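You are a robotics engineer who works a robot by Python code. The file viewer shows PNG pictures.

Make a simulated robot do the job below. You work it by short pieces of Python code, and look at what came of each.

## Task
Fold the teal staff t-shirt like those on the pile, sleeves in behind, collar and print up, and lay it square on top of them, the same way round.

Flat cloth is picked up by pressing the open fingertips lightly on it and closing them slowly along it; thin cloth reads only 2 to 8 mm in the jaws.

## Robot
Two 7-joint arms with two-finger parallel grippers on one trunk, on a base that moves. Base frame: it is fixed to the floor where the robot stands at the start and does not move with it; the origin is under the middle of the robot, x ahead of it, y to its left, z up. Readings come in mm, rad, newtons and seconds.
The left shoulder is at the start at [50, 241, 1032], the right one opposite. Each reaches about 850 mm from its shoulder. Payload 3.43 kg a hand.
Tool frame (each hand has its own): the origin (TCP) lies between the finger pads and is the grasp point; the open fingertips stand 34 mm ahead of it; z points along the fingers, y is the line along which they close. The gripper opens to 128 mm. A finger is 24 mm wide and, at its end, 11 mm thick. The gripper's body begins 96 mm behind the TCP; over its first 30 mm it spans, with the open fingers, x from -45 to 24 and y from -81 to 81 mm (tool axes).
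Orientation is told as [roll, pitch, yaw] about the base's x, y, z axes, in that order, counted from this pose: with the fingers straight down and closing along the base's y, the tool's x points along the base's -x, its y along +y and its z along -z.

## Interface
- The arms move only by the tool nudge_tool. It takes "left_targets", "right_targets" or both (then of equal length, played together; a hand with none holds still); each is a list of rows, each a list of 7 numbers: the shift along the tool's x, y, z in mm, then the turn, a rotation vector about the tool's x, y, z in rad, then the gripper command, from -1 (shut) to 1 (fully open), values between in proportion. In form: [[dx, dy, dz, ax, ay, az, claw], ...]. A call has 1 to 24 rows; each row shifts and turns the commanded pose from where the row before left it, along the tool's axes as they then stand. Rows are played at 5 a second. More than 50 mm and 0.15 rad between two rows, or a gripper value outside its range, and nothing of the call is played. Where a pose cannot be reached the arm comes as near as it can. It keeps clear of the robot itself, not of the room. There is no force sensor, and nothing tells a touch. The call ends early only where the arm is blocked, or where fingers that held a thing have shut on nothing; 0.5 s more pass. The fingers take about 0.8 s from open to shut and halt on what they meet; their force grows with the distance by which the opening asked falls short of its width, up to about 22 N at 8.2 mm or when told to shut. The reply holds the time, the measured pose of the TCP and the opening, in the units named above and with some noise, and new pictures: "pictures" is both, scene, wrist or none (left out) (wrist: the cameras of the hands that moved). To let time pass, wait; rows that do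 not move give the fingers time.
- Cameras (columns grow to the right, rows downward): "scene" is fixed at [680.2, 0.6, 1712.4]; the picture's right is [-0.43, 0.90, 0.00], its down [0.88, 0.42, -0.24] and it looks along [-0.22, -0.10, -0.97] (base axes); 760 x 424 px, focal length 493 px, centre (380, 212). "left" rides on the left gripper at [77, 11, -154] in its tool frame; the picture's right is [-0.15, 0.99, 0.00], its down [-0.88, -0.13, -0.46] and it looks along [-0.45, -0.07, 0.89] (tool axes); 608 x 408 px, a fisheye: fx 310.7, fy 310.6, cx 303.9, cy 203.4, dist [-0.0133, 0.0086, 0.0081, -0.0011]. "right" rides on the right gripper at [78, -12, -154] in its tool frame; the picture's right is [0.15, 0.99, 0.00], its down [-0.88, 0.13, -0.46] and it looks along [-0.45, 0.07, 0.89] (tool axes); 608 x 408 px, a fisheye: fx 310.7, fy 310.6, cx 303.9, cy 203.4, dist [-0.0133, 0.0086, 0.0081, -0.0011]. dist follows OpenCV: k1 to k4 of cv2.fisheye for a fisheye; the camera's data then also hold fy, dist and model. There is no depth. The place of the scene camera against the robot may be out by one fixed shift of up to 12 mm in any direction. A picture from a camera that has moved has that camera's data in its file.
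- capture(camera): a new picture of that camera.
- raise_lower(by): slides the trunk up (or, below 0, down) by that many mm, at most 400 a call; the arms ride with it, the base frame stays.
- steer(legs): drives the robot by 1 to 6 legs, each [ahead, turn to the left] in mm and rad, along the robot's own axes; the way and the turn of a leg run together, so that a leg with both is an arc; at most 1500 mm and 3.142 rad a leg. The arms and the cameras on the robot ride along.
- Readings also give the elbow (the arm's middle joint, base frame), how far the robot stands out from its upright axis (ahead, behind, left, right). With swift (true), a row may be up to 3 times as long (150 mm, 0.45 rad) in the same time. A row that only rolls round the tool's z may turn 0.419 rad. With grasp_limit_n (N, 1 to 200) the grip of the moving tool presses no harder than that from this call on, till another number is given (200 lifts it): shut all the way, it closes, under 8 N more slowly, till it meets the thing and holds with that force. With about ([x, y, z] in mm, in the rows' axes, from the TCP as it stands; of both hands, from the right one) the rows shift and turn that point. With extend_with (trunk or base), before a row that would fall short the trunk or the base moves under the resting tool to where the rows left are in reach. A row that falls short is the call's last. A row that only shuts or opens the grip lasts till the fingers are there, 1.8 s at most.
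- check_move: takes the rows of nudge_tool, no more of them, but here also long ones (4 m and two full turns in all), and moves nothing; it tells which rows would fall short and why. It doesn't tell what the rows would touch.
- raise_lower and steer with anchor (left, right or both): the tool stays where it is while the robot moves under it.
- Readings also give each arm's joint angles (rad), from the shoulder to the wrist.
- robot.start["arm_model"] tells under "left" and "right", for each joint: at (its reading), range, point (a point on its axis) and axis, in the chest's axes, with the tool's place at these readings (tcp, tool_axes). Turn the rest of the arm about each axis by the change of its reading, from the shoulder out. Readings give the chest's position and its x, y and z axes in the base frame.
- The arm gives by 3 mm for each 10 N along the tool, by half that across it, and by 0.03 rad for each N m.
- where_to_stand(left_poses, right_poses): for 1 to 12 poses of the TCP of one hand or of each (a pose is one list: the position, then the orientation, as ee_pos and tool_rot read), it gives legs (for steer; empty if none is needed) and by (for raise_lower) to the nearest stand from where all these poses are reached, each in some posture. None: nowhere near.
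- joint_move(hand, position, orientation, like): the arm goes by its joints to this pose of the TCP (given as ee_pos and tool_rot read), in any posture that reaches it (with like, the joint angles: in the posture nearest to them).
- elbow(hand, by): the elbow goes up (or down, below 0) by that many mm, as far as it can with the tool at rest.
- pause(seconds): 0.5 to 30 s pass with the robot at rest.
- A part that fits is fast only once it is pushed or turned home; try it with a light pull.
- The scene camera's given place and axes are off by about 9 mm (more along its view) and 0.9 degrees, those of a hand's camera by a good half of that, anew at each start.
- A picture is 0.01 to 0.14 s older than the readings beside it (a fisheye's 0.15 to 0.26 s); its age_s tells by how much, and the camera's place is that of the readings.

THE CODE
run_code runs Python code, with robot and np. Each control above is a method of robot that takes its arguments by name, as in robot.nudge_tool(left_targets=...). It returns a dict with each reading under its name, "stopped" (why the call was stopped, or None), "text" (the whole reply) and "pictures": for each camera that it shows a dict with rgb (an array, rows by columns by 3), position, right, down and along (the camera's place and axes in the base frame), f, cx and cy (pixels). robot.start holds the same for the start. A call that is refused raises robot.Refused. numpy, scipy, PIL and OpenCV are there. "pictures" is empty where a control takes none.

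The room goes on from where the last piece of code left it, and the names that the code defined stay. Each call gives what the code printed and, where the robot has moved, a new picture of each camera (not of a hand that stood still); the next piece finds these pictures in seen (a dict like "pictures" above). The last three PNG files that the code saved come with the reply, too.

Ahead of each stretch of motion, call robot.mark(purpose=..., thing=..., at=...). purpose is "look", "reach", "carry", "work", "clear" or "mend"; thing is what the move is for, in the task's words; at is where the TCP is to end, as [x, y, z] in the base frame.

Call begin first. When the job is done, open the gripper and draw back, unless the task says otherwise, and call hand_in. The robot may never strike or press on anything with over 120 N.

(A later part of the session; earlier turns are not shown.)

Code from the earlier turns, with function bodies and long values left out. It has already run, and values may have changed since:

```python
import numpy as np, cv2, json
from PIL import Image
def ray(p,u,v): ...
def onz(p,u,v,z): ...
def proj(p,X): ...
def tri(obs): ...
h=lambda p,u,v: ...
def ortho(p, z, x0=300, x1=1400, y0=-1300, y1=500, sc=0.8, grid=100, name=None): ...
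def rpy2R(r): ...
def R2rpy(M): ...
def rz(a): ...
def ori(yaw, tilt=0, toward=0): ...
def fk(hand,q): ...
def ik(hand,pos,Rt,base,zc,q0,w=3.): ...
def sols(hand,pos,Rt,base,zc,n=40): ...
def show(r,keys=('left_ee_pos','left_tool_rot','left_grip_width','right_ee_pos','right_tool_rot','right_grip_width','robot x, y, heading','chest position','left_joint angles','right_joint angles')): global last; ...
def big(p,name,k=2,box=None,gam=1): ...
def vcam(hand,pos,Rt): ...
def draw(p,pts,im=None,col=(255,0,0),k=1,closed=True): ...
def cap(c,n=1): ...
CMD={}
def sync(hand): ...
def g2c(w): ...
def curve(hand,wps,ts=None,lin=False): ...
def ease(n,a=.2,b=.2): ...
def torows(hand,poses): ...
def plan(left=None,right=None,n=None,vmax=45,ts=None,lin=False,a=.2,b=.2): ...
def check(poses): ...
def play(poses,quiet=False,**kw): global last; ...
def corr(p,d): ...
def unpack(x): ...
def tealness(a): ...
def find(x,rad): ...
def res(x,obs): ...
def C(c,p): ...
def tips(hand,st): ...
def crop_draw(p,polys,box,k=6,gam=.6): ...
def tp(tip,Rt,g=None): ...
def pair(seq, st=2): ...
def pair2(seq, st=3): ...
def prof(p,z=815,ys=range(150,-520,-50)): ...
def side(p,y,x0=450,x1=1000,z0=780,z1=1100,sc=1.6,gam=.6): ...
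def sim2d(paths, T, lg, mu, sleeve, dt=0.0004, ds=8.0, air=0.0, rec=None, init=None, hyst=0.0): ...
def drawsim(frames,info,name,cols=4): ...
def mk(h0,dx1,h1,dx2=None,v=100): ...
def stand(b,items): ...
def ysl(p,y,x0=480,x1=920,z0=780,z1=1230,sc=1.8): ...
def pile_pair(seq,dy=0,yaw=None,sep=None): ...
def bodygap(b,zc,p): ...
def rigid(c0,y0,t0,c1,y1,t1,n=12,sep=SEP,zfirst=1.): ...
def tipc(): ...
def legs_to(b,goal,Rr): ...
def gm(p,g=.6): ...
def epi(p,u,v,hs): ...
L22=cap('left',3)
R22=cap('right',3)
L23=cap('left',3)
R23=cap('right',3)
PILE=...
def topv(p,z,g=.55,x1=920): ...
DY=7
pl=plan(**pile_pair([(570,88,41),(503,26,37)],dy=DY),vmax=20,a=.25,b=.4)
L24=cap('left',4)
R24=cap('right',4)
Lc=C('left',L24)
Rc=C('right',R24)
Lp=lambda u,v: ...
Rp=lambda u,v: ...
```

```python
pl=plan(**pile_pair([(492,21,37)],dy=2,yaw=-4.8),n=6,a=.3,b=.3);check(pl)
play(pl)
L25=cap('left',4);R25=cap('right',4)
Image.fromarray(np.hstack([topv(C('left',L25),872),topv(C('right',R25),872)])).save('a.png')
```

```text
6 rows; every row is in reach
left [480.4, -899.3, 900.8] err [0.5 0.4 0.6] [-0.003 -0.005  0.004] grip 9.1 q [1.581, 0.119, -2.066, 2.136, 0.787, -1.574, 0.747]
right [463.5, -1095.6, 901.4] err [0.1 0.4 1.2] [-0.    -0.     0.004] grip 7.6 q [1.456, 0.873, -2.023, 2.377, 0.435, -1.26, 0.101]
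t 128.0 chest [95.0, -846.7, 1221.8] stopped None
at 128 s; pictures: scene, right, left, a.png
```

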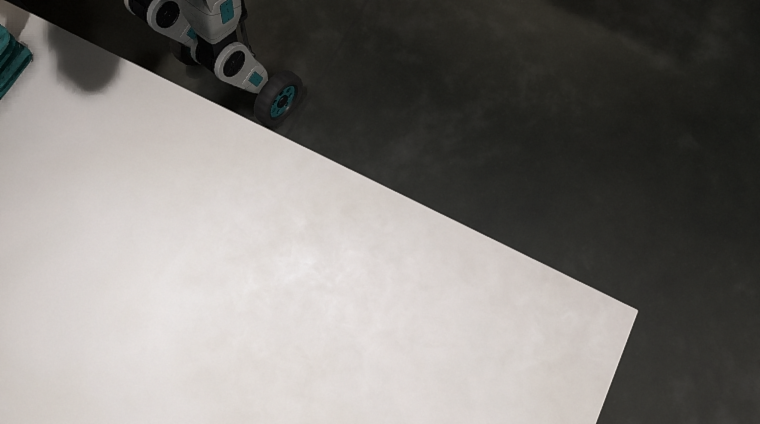

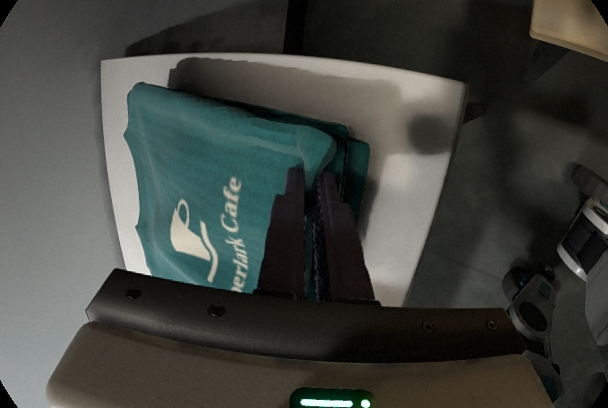

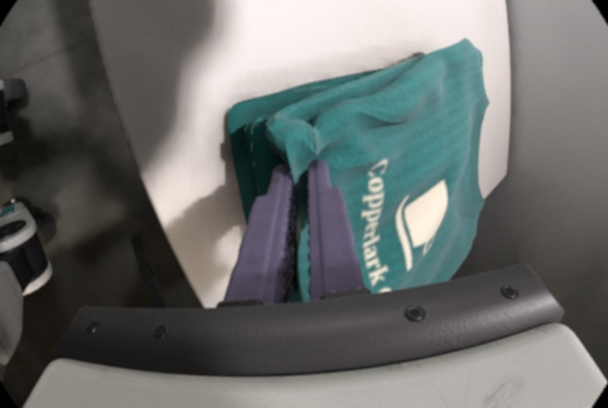

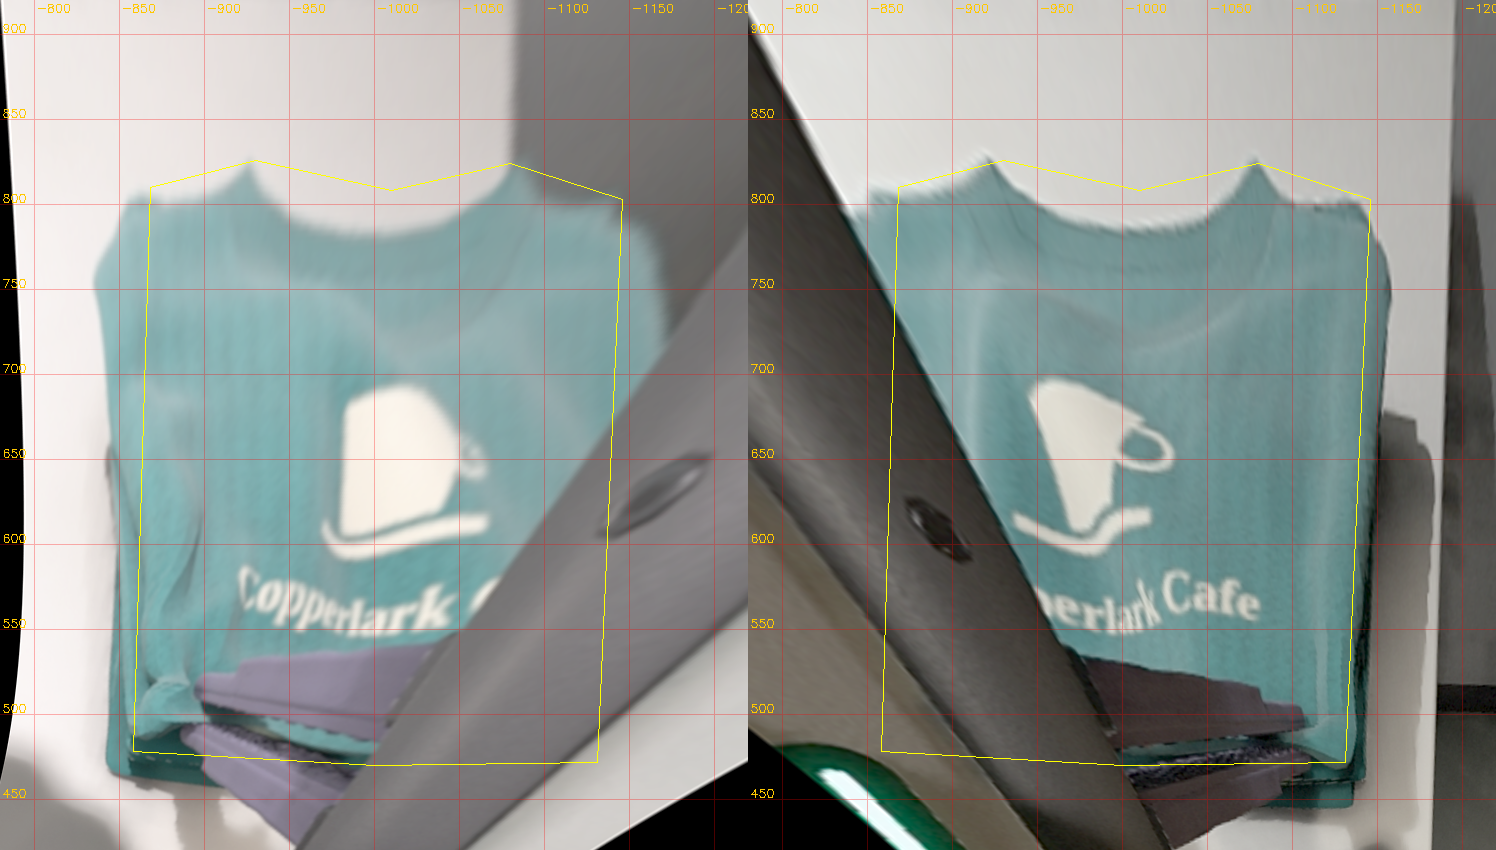

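```python
pl=plan(**pile_pair([(489,21,37)],dy=3,yaw=-2.2,sep=100),n=4,a=.3,b=.3)
play(pl)
L26=cap('left',4);R26=cap('right',4)
Image.fromarray(np.hstack([topv(C('left',L26),876),topv(C('right',R26),876)])).save('a.png')
```

```text
left [473.9, -898.5, 900.6] err [ 1.5 -0.7  0.4] [-0.002 -0.003 -0.005] grip 9.5 q [1.566, 0.099, -2.054, 2.131, 0.81, -1.613, 0.784]
right [464.6, -1098.0, 900.4] err [-0.1 -0.4  0.2] [ 0.005 -0.001 -0.001] grip 7.6 q [1.464, 0.906, -2.033, 2.374, 0.428, -1.201, 0.054]
t 129.2 chest [94.8, -847.2, 1221.8] stopped None
at 129 s; pictures: scene, left, a.png
```

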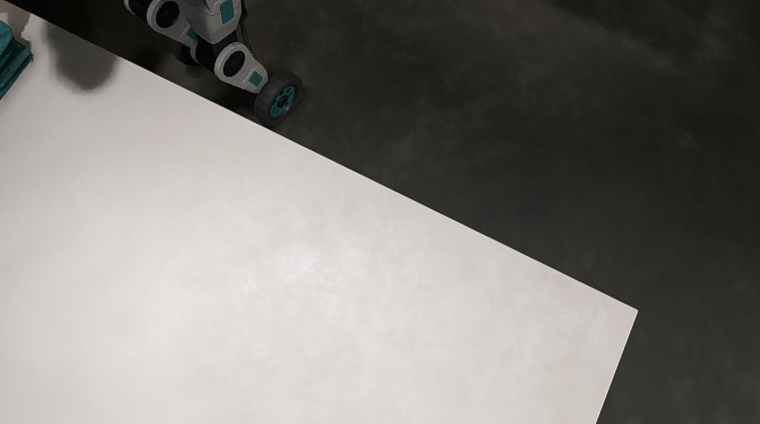

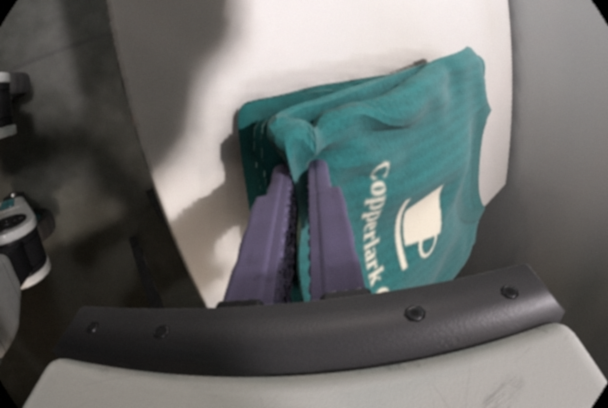

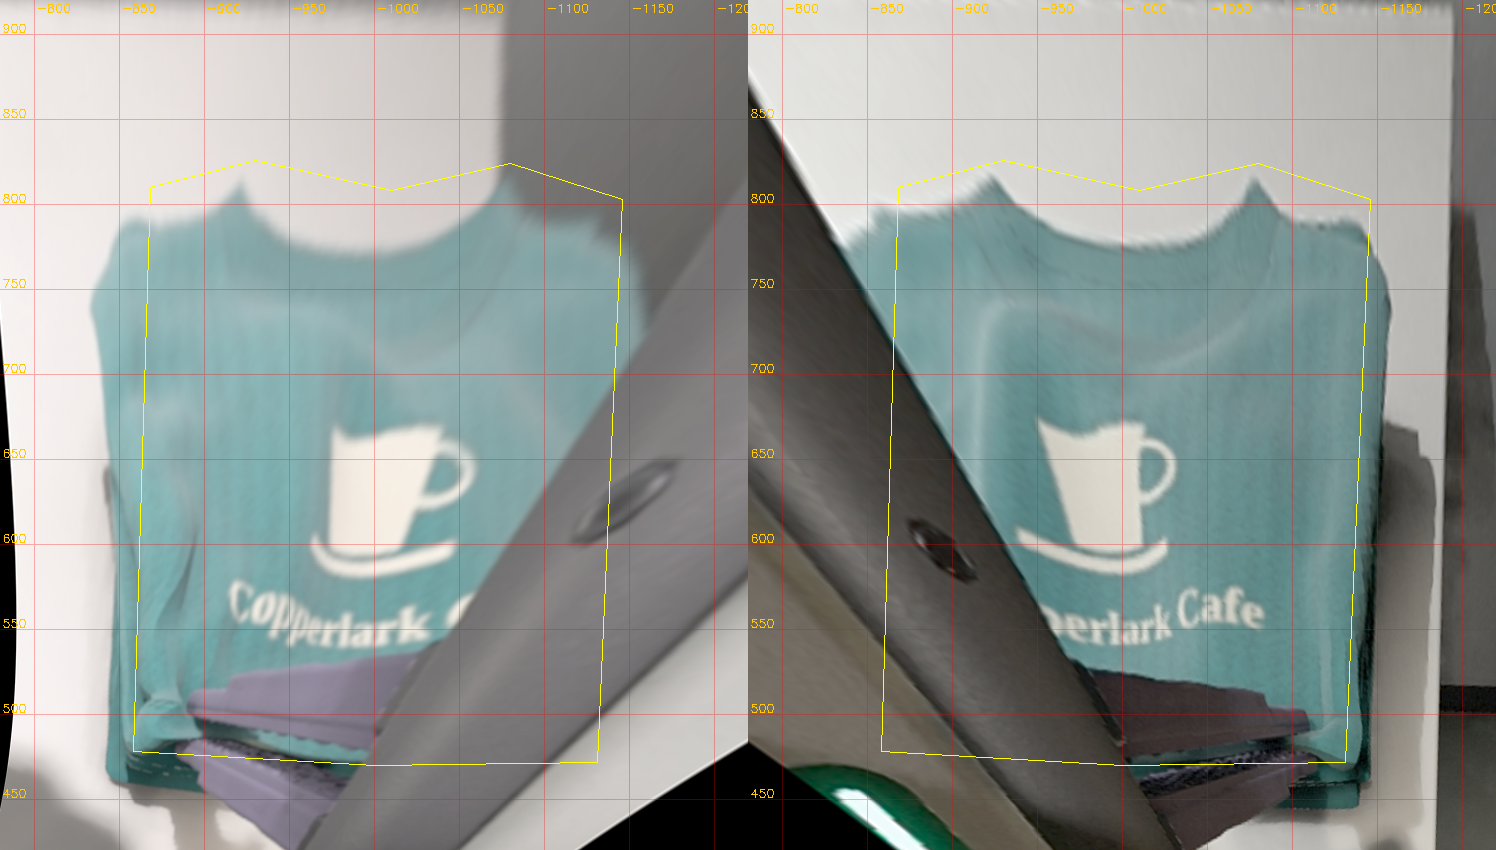

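```python
robot.mark(purpose='clear',thing='folded t-shirt on the pile',at=[560,-860,1090])
w1=pile_pair([(489,21,37,25)],dy=3,yaw=-2.2,sep=100)
p1={k:[v[0]] for k,v in w1.items()}
sv={k:list(v) for k,v in CMD.items()}
for k in p1: CMD[k]=list(p1[k][-1])
a=pile_pair([(466,50,35,34)],dy=3,yaw=-2.2,sep=100);b=pile_pair([(490,120,25,80)],dy=3,yaw=-2.2,sep=112);c=pile_pair([(590,225,14,128)],dy=3,yaw=-2.2,sep=135)
p2=plan(left=a['left']+b['left']+c['left'],right=a['right']+b['right']+c['right'],vmax=35,a=.45,b=.25)
CMD.update(sv)
pl={k:p1[k]+p2[k] for k in p1}; check(pl); play(pl)
L27=cap('left',4);R27=cap('right',4)
Image.fromarray(np.hstack([topv(C('left',L27),872),topv(C('right',R27),872)])).save('a.png')
big(L27,'b.png',3,(130,20,520,320),.65);big(R27,'c.png',3,(100,20,490,320),.5)
```

```text
13 rows; every row is in reach
left [587.1, -866.7, 1109.5] err [ 0.1  0.3 -0.5] [-0.    -0.002 -0.002] grip 128.1 q [1.847, 0.447, -1.546, 1.719, 1.595, -1.646, -0.127]
right [576.7, -1136.6, 1109.5] err [ 0.1  0.2 -0.5] [0.002 0.005 0.002] grip 128.1 q [1.936, 0.682, -1.71, 1.637, 1.695, -1.473, -0.801]
t 137.2 chest [95.1, -847.0, 1222.9] stopped None
at 137 s; pictures: scene, right, left, a.png, b.png, c.png
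```

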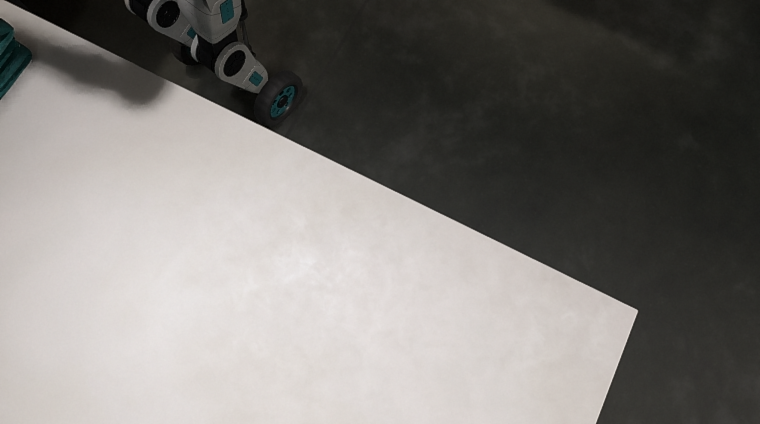

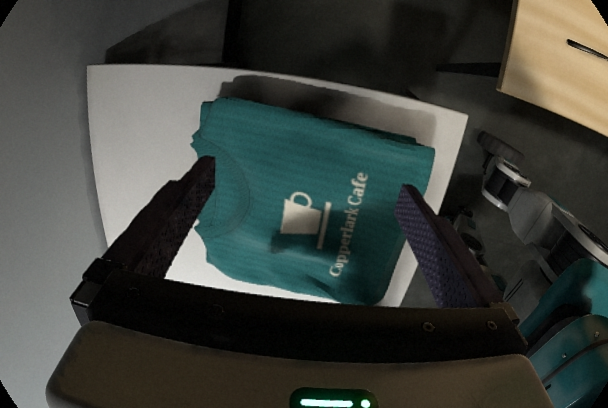

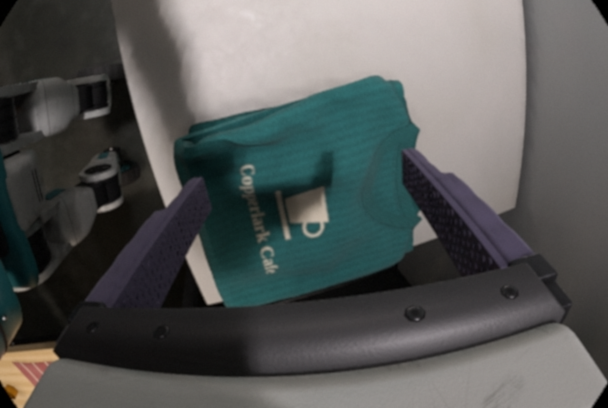

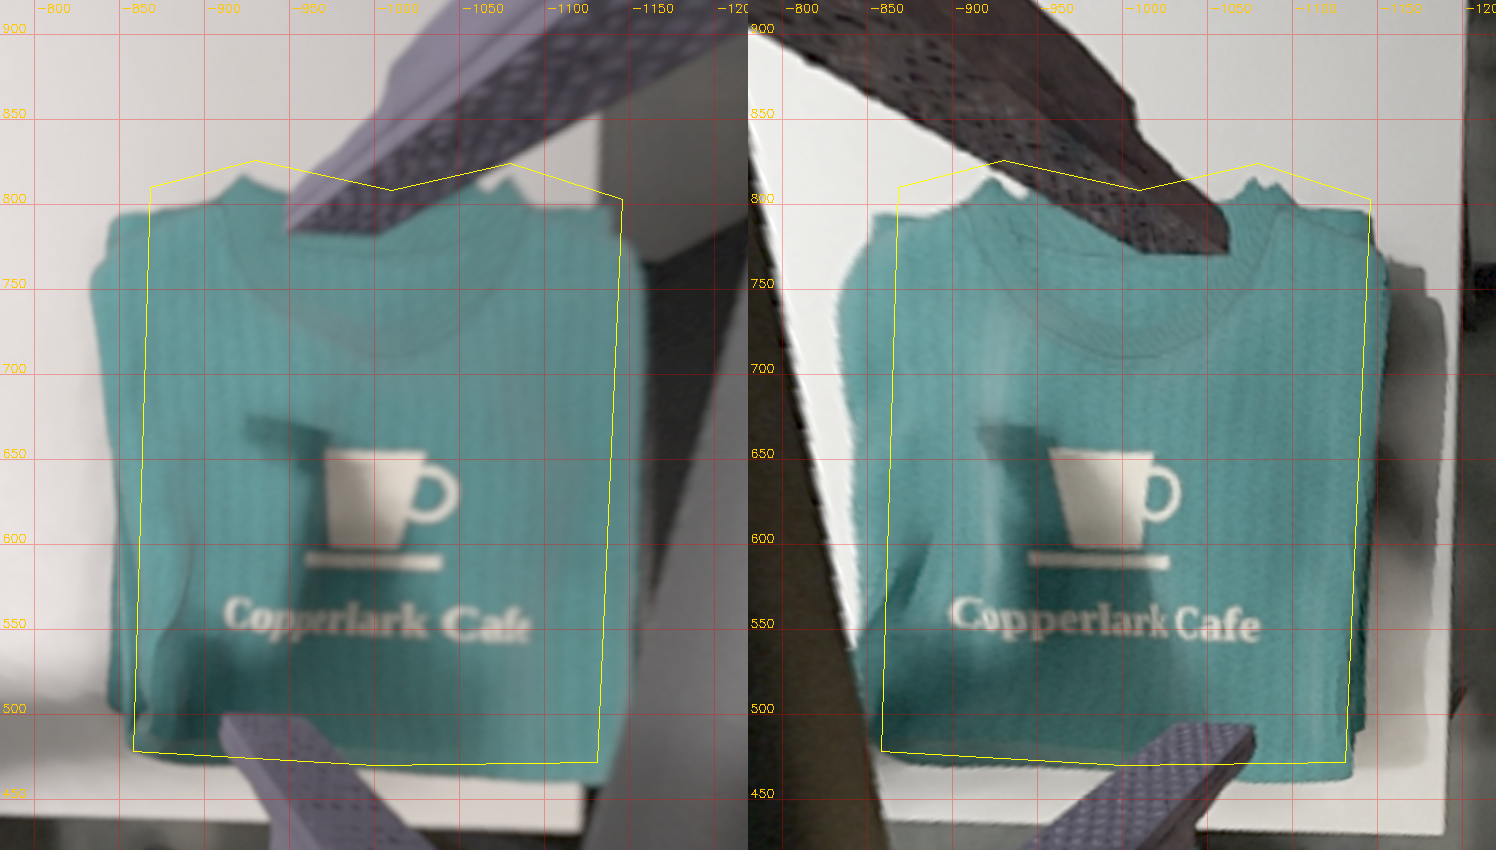

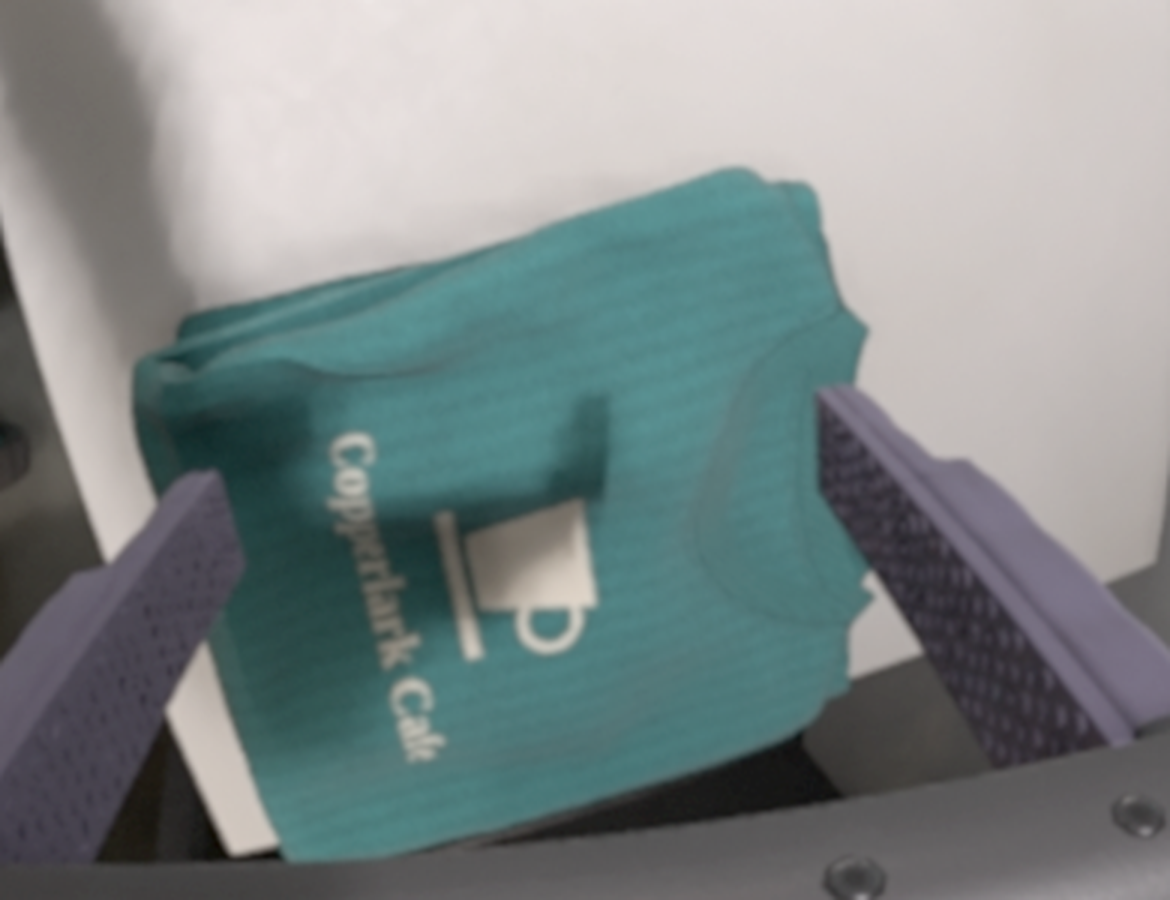

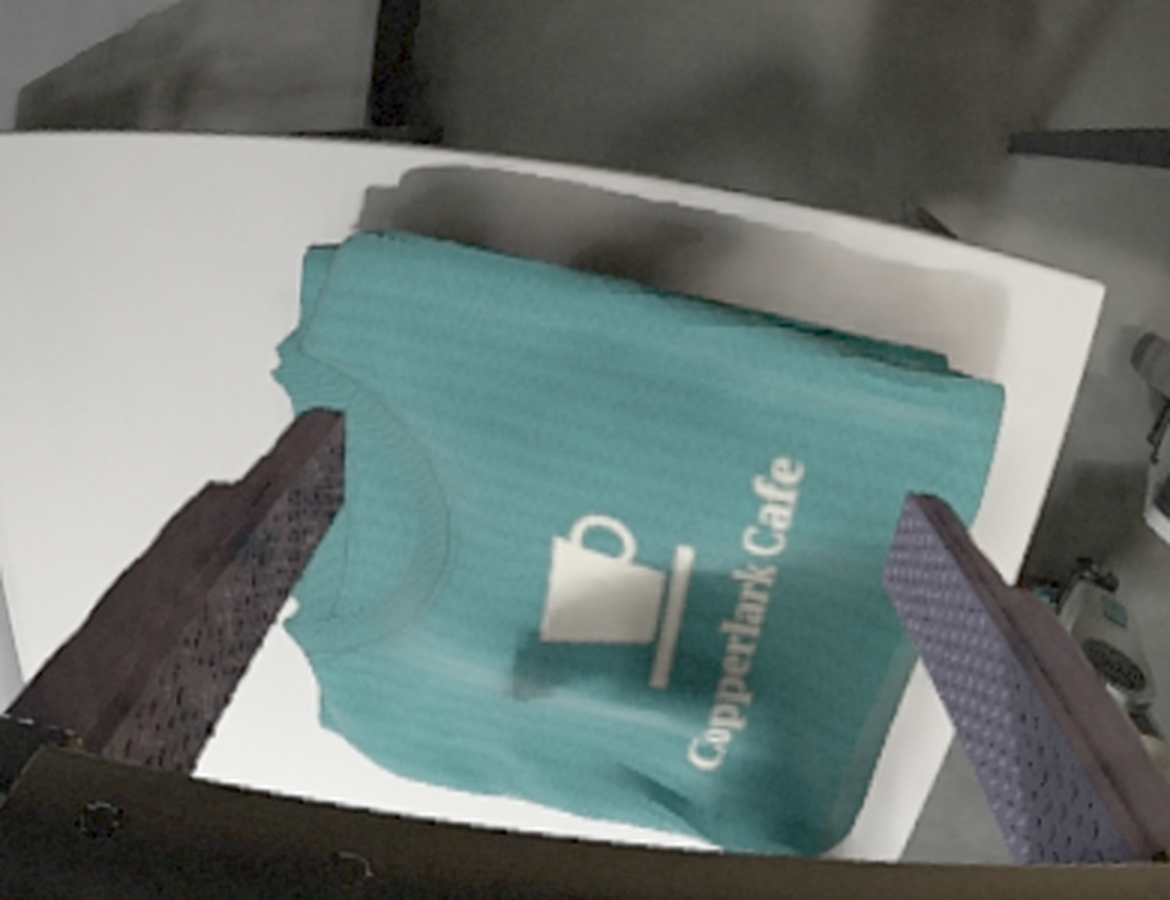

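```python
Lc=C('left',L27);Rc=C('right',R27)
Lp=lambda u,v:(Lc,130+u/3-.33,20+v/3-.33);Rp=lambda u,v:(Rc,100+u/3-.33,20+v/3-.33)
for nm,o in (('hem L',[Lp(812,187),Rp(323,722)]),('hem R',[Lp(850,686),Rp(305,248)]),('peakL',[Lp(869,330),Rp(284,624)]),('cupTL',[Lp(582,500),Rp(541,641)]),('cupTR',[Lp(596,606),Rp(553,538)]),('C',[Lp(350,435),Rp(706,770)]),('sh L',[Lp(745,168),Rp(372,762)])):
    print(nm,tri(o))
def edge(p,z,xs=range(490,810,30)):
    im=ortho(p,z,x0=420,x1=900,y0=-1220,y1=-780,sc=1,grid=0); m=(tealness(im)>.35)&(im.sum(-1)>40); out=[]
    for xx in xs:
        i=np.where(m[900-xx])[0]; out.append((xx,-780-i.min(),-780-i.max()) if len(i) else None)
    return out
print([(e[0],int(e[1])) for e in edge(Lc,868) if e]);print([(e[0],int(e[2])) for e in edge(Rc,868) if e])
Rv=ori(-92)
pl=plan(left=[tp((720,-805,960),Rv,62),tp((742,-803,875),Rv,55),tp((742,-806,848),Rv,55)],vmax=35,b=.4);check(pl)
```

```text
hem L (array([ 797.6, -849. ,  862.2]), [0.2, 0.2])
hem R (array([  802.5, -1143.2,   863.4]), [1.9, 1.9])
peakL (array([ 816. , -923.1,  871.6]), [1.4, 1.4])
cupTL (array([ 652.2, -965.8,  886.2]), [0.3, 0.3])
cupTR (array([  651.1, -1023.3,   883.7]), [0.1, 0.1])
C (array([ 558.7, -908.7,  885.4]), [1.7, 1.7])
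sh L (array([ 759.6, -834.5,  869. ]), [0.1, 0.1])
[(490, -856), (520, -845), (550, -848), (580, -848), (610, -851), (640, -850), (670, -845), (700, -842), (730, -838), (760, -837), (790, -848)]
[(490, -1136), (520, -1140), (550, -1141), (580, -1141), (610, -1144), (640, -1146), (670, -1148), (700, -1152), (730, -1154), (760, -1155), (790, -1145)]
13 rows; every row is in reach
at 137 s; pictures: scene
```

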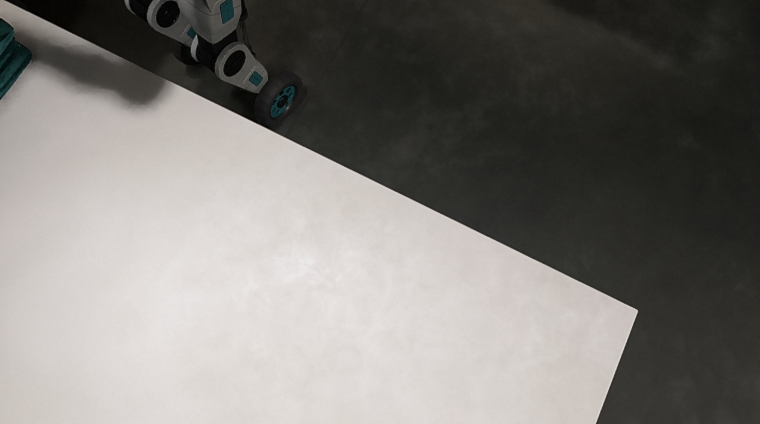

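```python
robot.mark(purpose='work',thing='folded t-shirt (square the left shoulder)',at=[738,-858,889])
pl=plan(left=[tp((715,-808,965),Rv,60),tp((738,-802,880),Rv,50),tp((738,-810,856),Rv,50)],vmax=38,b=.3)
sv=list(CMD['left']);CMD['left']=list(pl['left'][-1])
p2=plan(left=[tp((737,-860,855),Rv,50)],n=7,a=.01,b=.4);CMD['left']=sv
pl={'left':pl['left']+p2['left']};check(pl);play(pl)
L28=cap('left',4);R28=cap('right',4)
Image.fromarray(np.hstack([topv(C('left',L28),872),topv(C('right',R28),872)])).save('a.png')
big(L28,'b.png',3,(100,40,520,320),.65);big(R28,'c.png',4,(160,150,420,320),.5)
```

```text
18 rows; every row is in reach
left [737.9, -858.9, 889.3] err [0.9 1.1 0.3] [ 0.007 -0.    -0.   ] grip 50.2 q [1.419, 0.054, -1.621, 0.508, 1.541, -1.414, -0.929]
t 141.1 chest [94.8, -846.8, 1221.4] stopped None
at 141 s; pictures: scene, left, a.png, b.png, c.png
```

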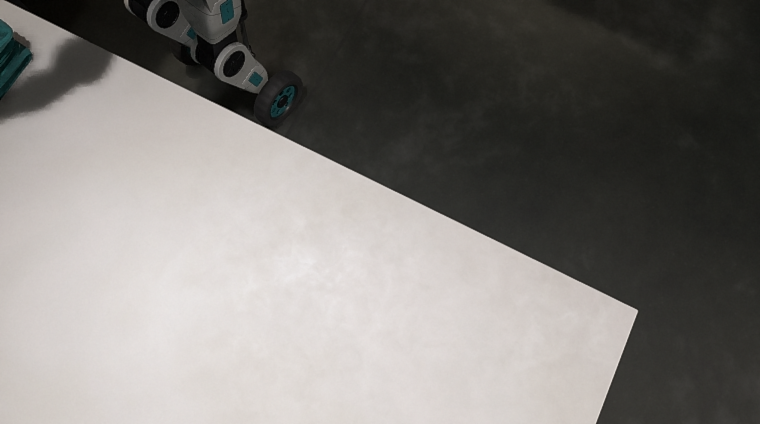

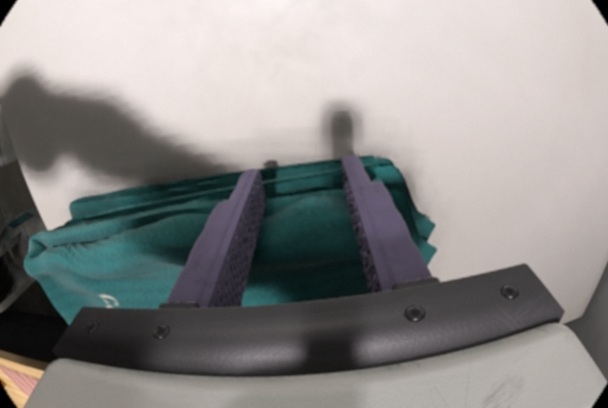

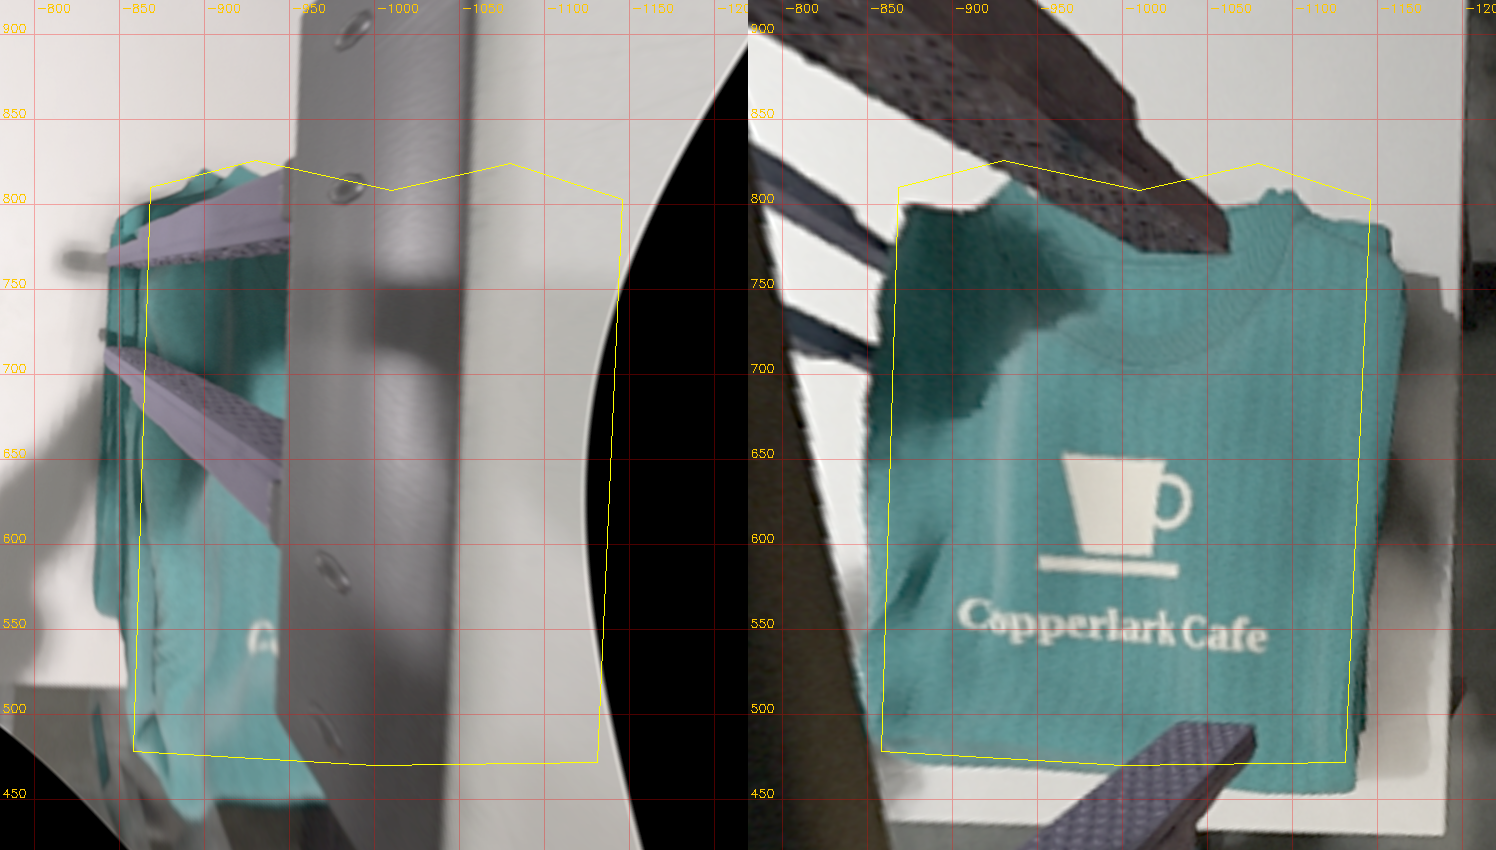

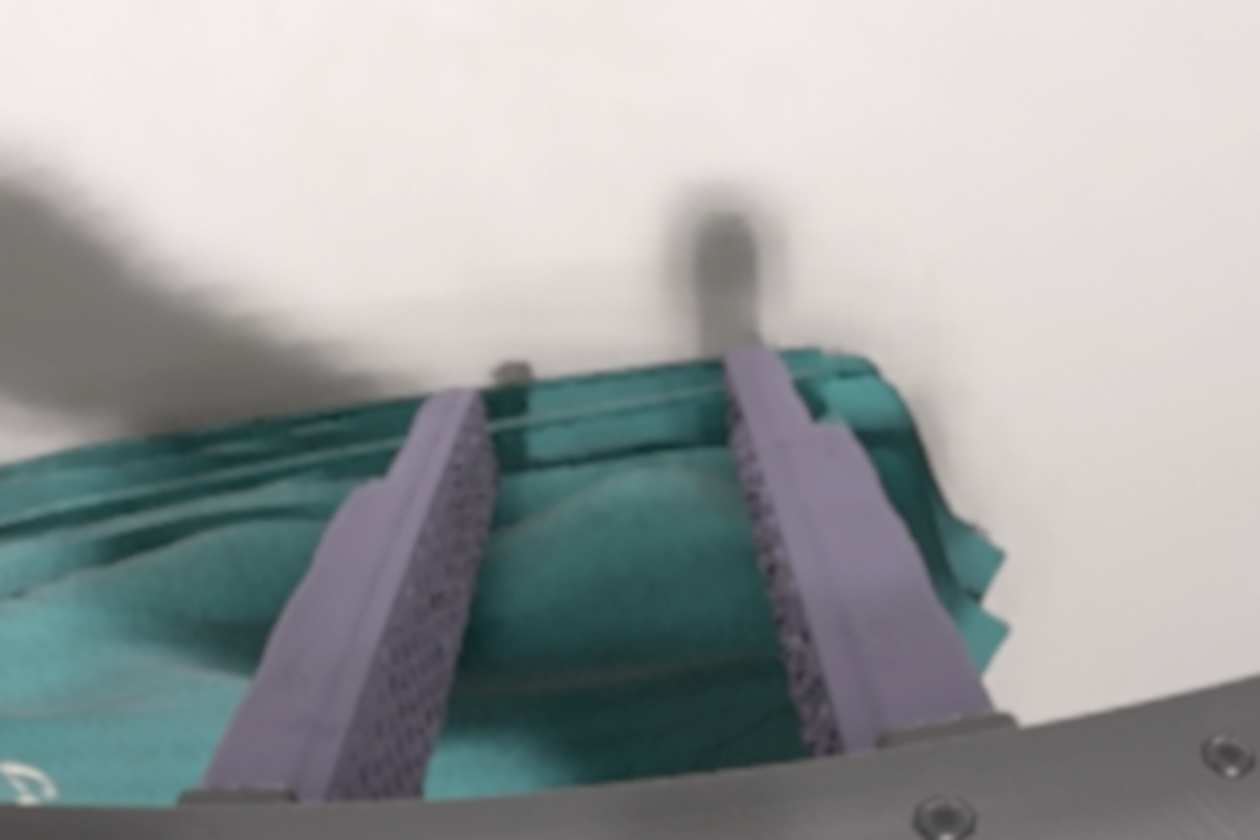

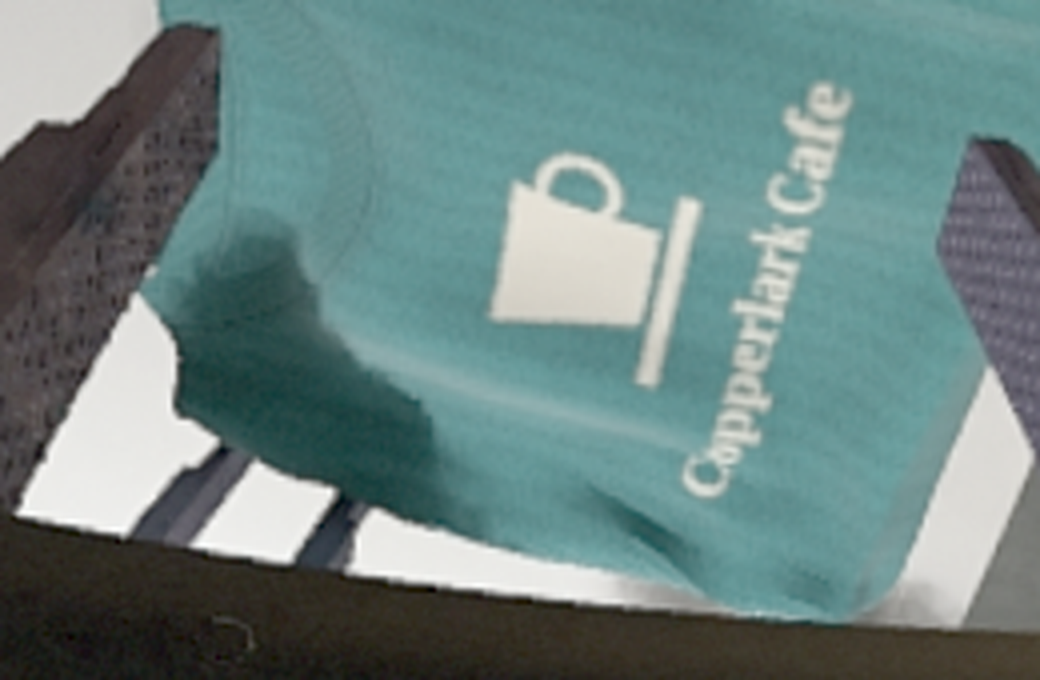

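```python
Rw=ori(88,20,-2)
pl=plan(right=[tp((700,-1192,975),Rw,50),tp((742,-1202,885),Rw,24),tp((744,-1196,854),Rw,24)],vmax=38,b=.3)
sv=list(CMD['right']);CMD['right']=list(pl['right'][-1])
p2=plan(right=[tp((745,-1159,853),Rw,24)],n=6,a=.01,b=.4);CMD['right']=sv
pl={'right':pl['right']+p2['right']}
r=robot.check_move(right_targets=torows('right',pl['right']));print(r['text'])
if 'every row' in r['text']:
    robot.mark(purpose='work',thing='folded t-shirt (square the right shoulder)',at=pl['right'][-1][0].round().tolist())
    play(pl)
    R29=cap('right',4);L29=cap('left',4)
    big(R29,'a.png',3,(100,40,520,320),.5);big(L29,'b.png',3,(100,40,520,320),.65)
```

```text
every row is in reach
right [733.1, -1163.8, 885.4] err [-0.3 -5.2  0.5] [-0.012 -0.003 -0.004] grip 23.9 q [1.454, 0.297, -1.791, 0.822, 1.506, -0.986, -1.159]
t 144.6 chest [94.7, -847.2, 1222.0] stopped None
at 145 s; pictures: scene, right, a.png, b.png
```

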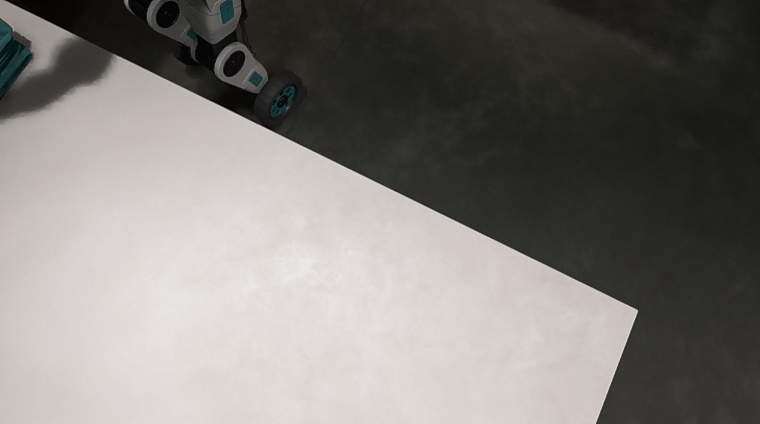

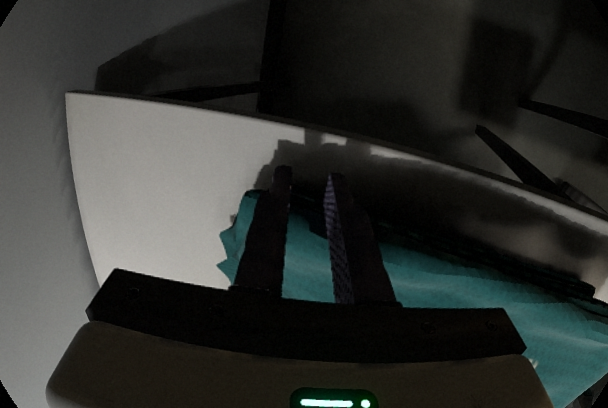

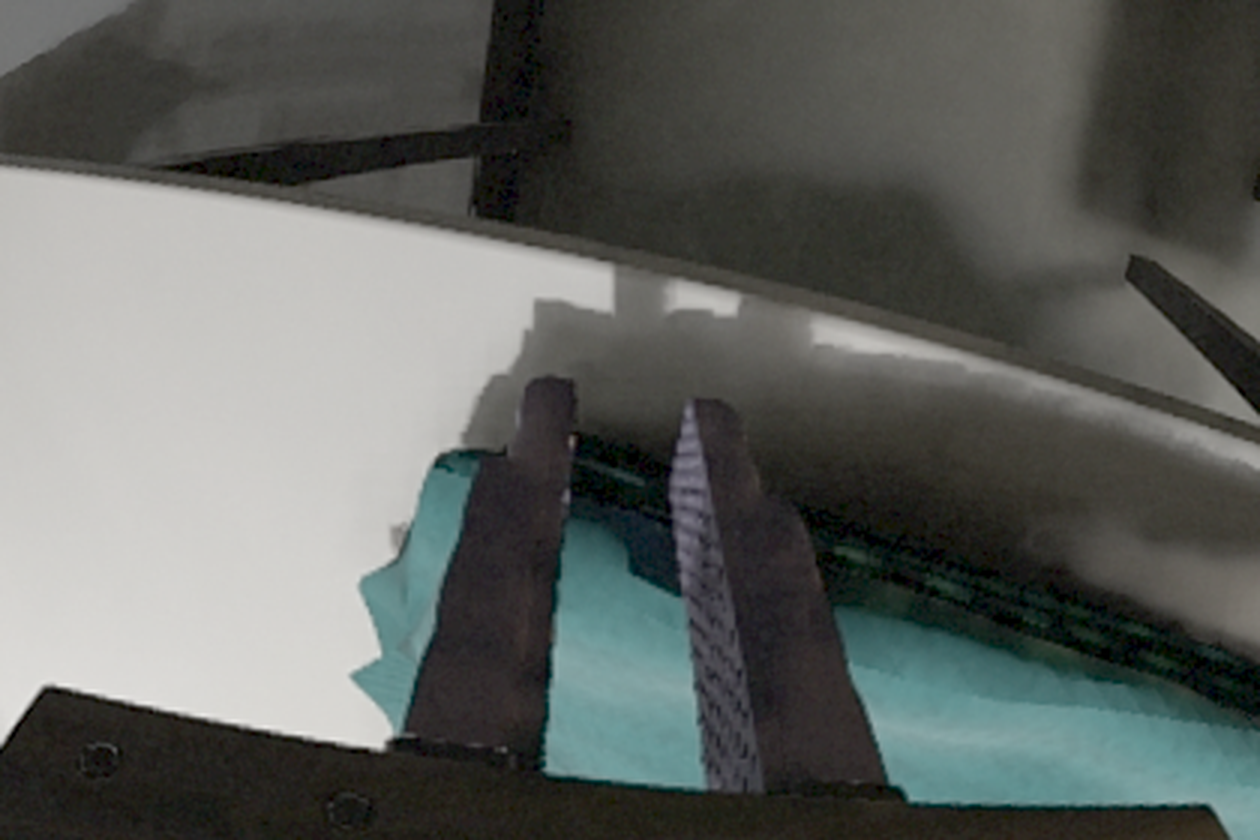

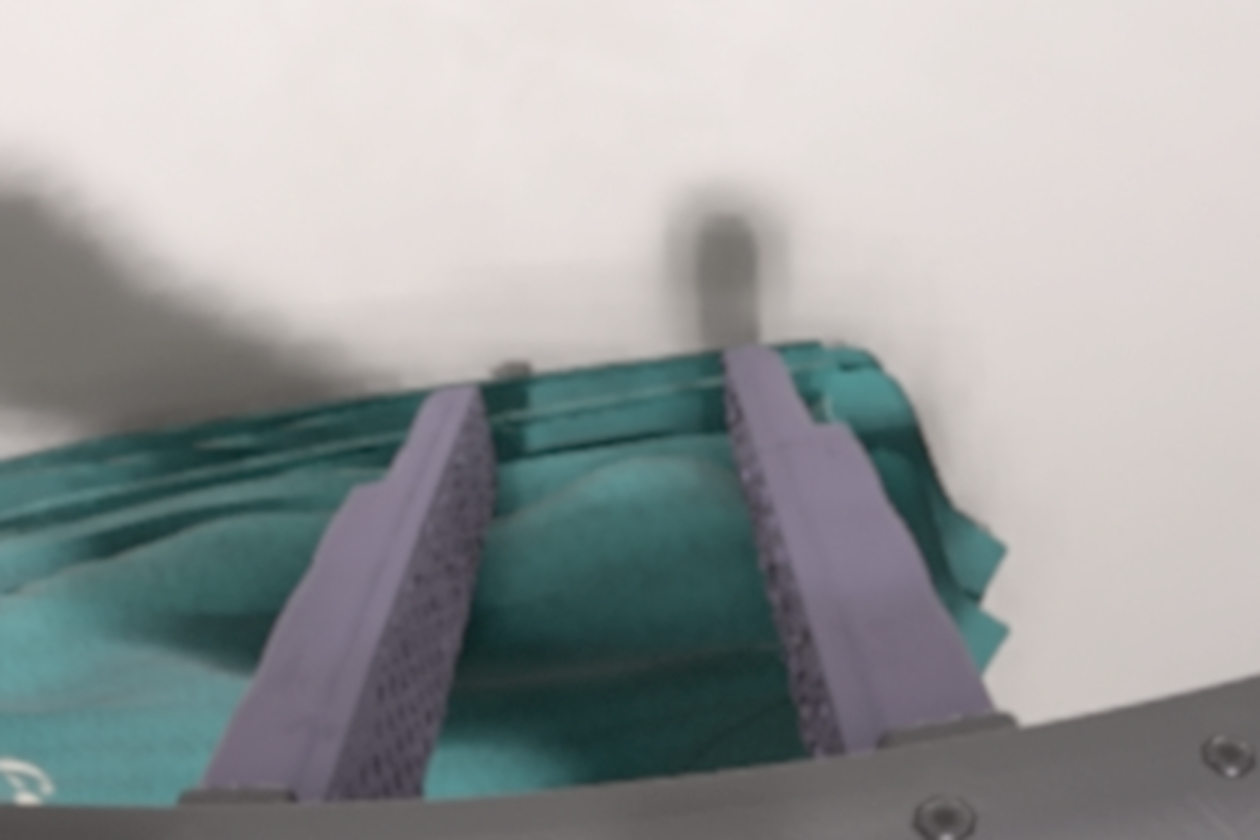

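```python
robot.mark(purpose='clear',thing='folded t-shirt on the pile',at=[587,-867,1110])
c=pile_pair([(590,225,14,128)],dy=3,yaw=-2.2,sep=135)
pl=plan(left=[tp((736,-815,860),Rv,50),tp((715,-808,940),Rv,70),c['left'][0]],
        right=[tp((744,-1196,860),Rw,24),tp((715,-1196,945),Rw,50),c['right'][0]],vmax=36,a=.4,b=.25)
check(pl);play(pl)
L30=cap('left',4);R30=cap('right',4)
Image.fromarray(np.hstack([topv(C('left',L30),872),topv(C('right',R30),872)])).save('a.png')
big(L30,'b.png',3,(130,20,520,320),.65);big(R30,'c.png',3,(100,20,490,320),.5)
Lc=C('left',L30);Rc=C('right',R30)
print([(e[0],int(e[1])) for e in edge(Lc,868) if e]);print([(e[0],int(e[2])) for e in edge(Rc,868) if e])
```

```text
15 rows; every row is in reach
left [587.5, -866.4, 1109.6] err [ 0.5  0.6 -0.4] [-0.002 -0.006  0.005] grip 125.4 q [1.855, 0.447, -1.555, 1.721, 1.597, -1.639, -0.12]
right [576.5, -1137.5, 1109.7] err [-0.1 -0.7 -0.3] [ 0.003  0.    -0.   ] grip 128.1 q [1.932, 0.689, -1.703, 1.644, 1.688, -1.471, -0.798]
t 148.1 chest [95.0, -847.1, 1222.6] stopped None
[(490, -860), (520, -847), (550, -850), (580, -850), (610, -852), (640, -854), (670, -856), (700, -857), (730, -858), (760, -862), (790, -868)]
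[(490, -1139), (520, -1138), (550, -1142), (580, -1146), (610, -1150), (640, -1153), (670, -1157), (700, -1159), (730, -1161), (760, -1158), (790, -1119)]
at 148 s; pictures: scene, right, left, a.png, b.png, c.png
```

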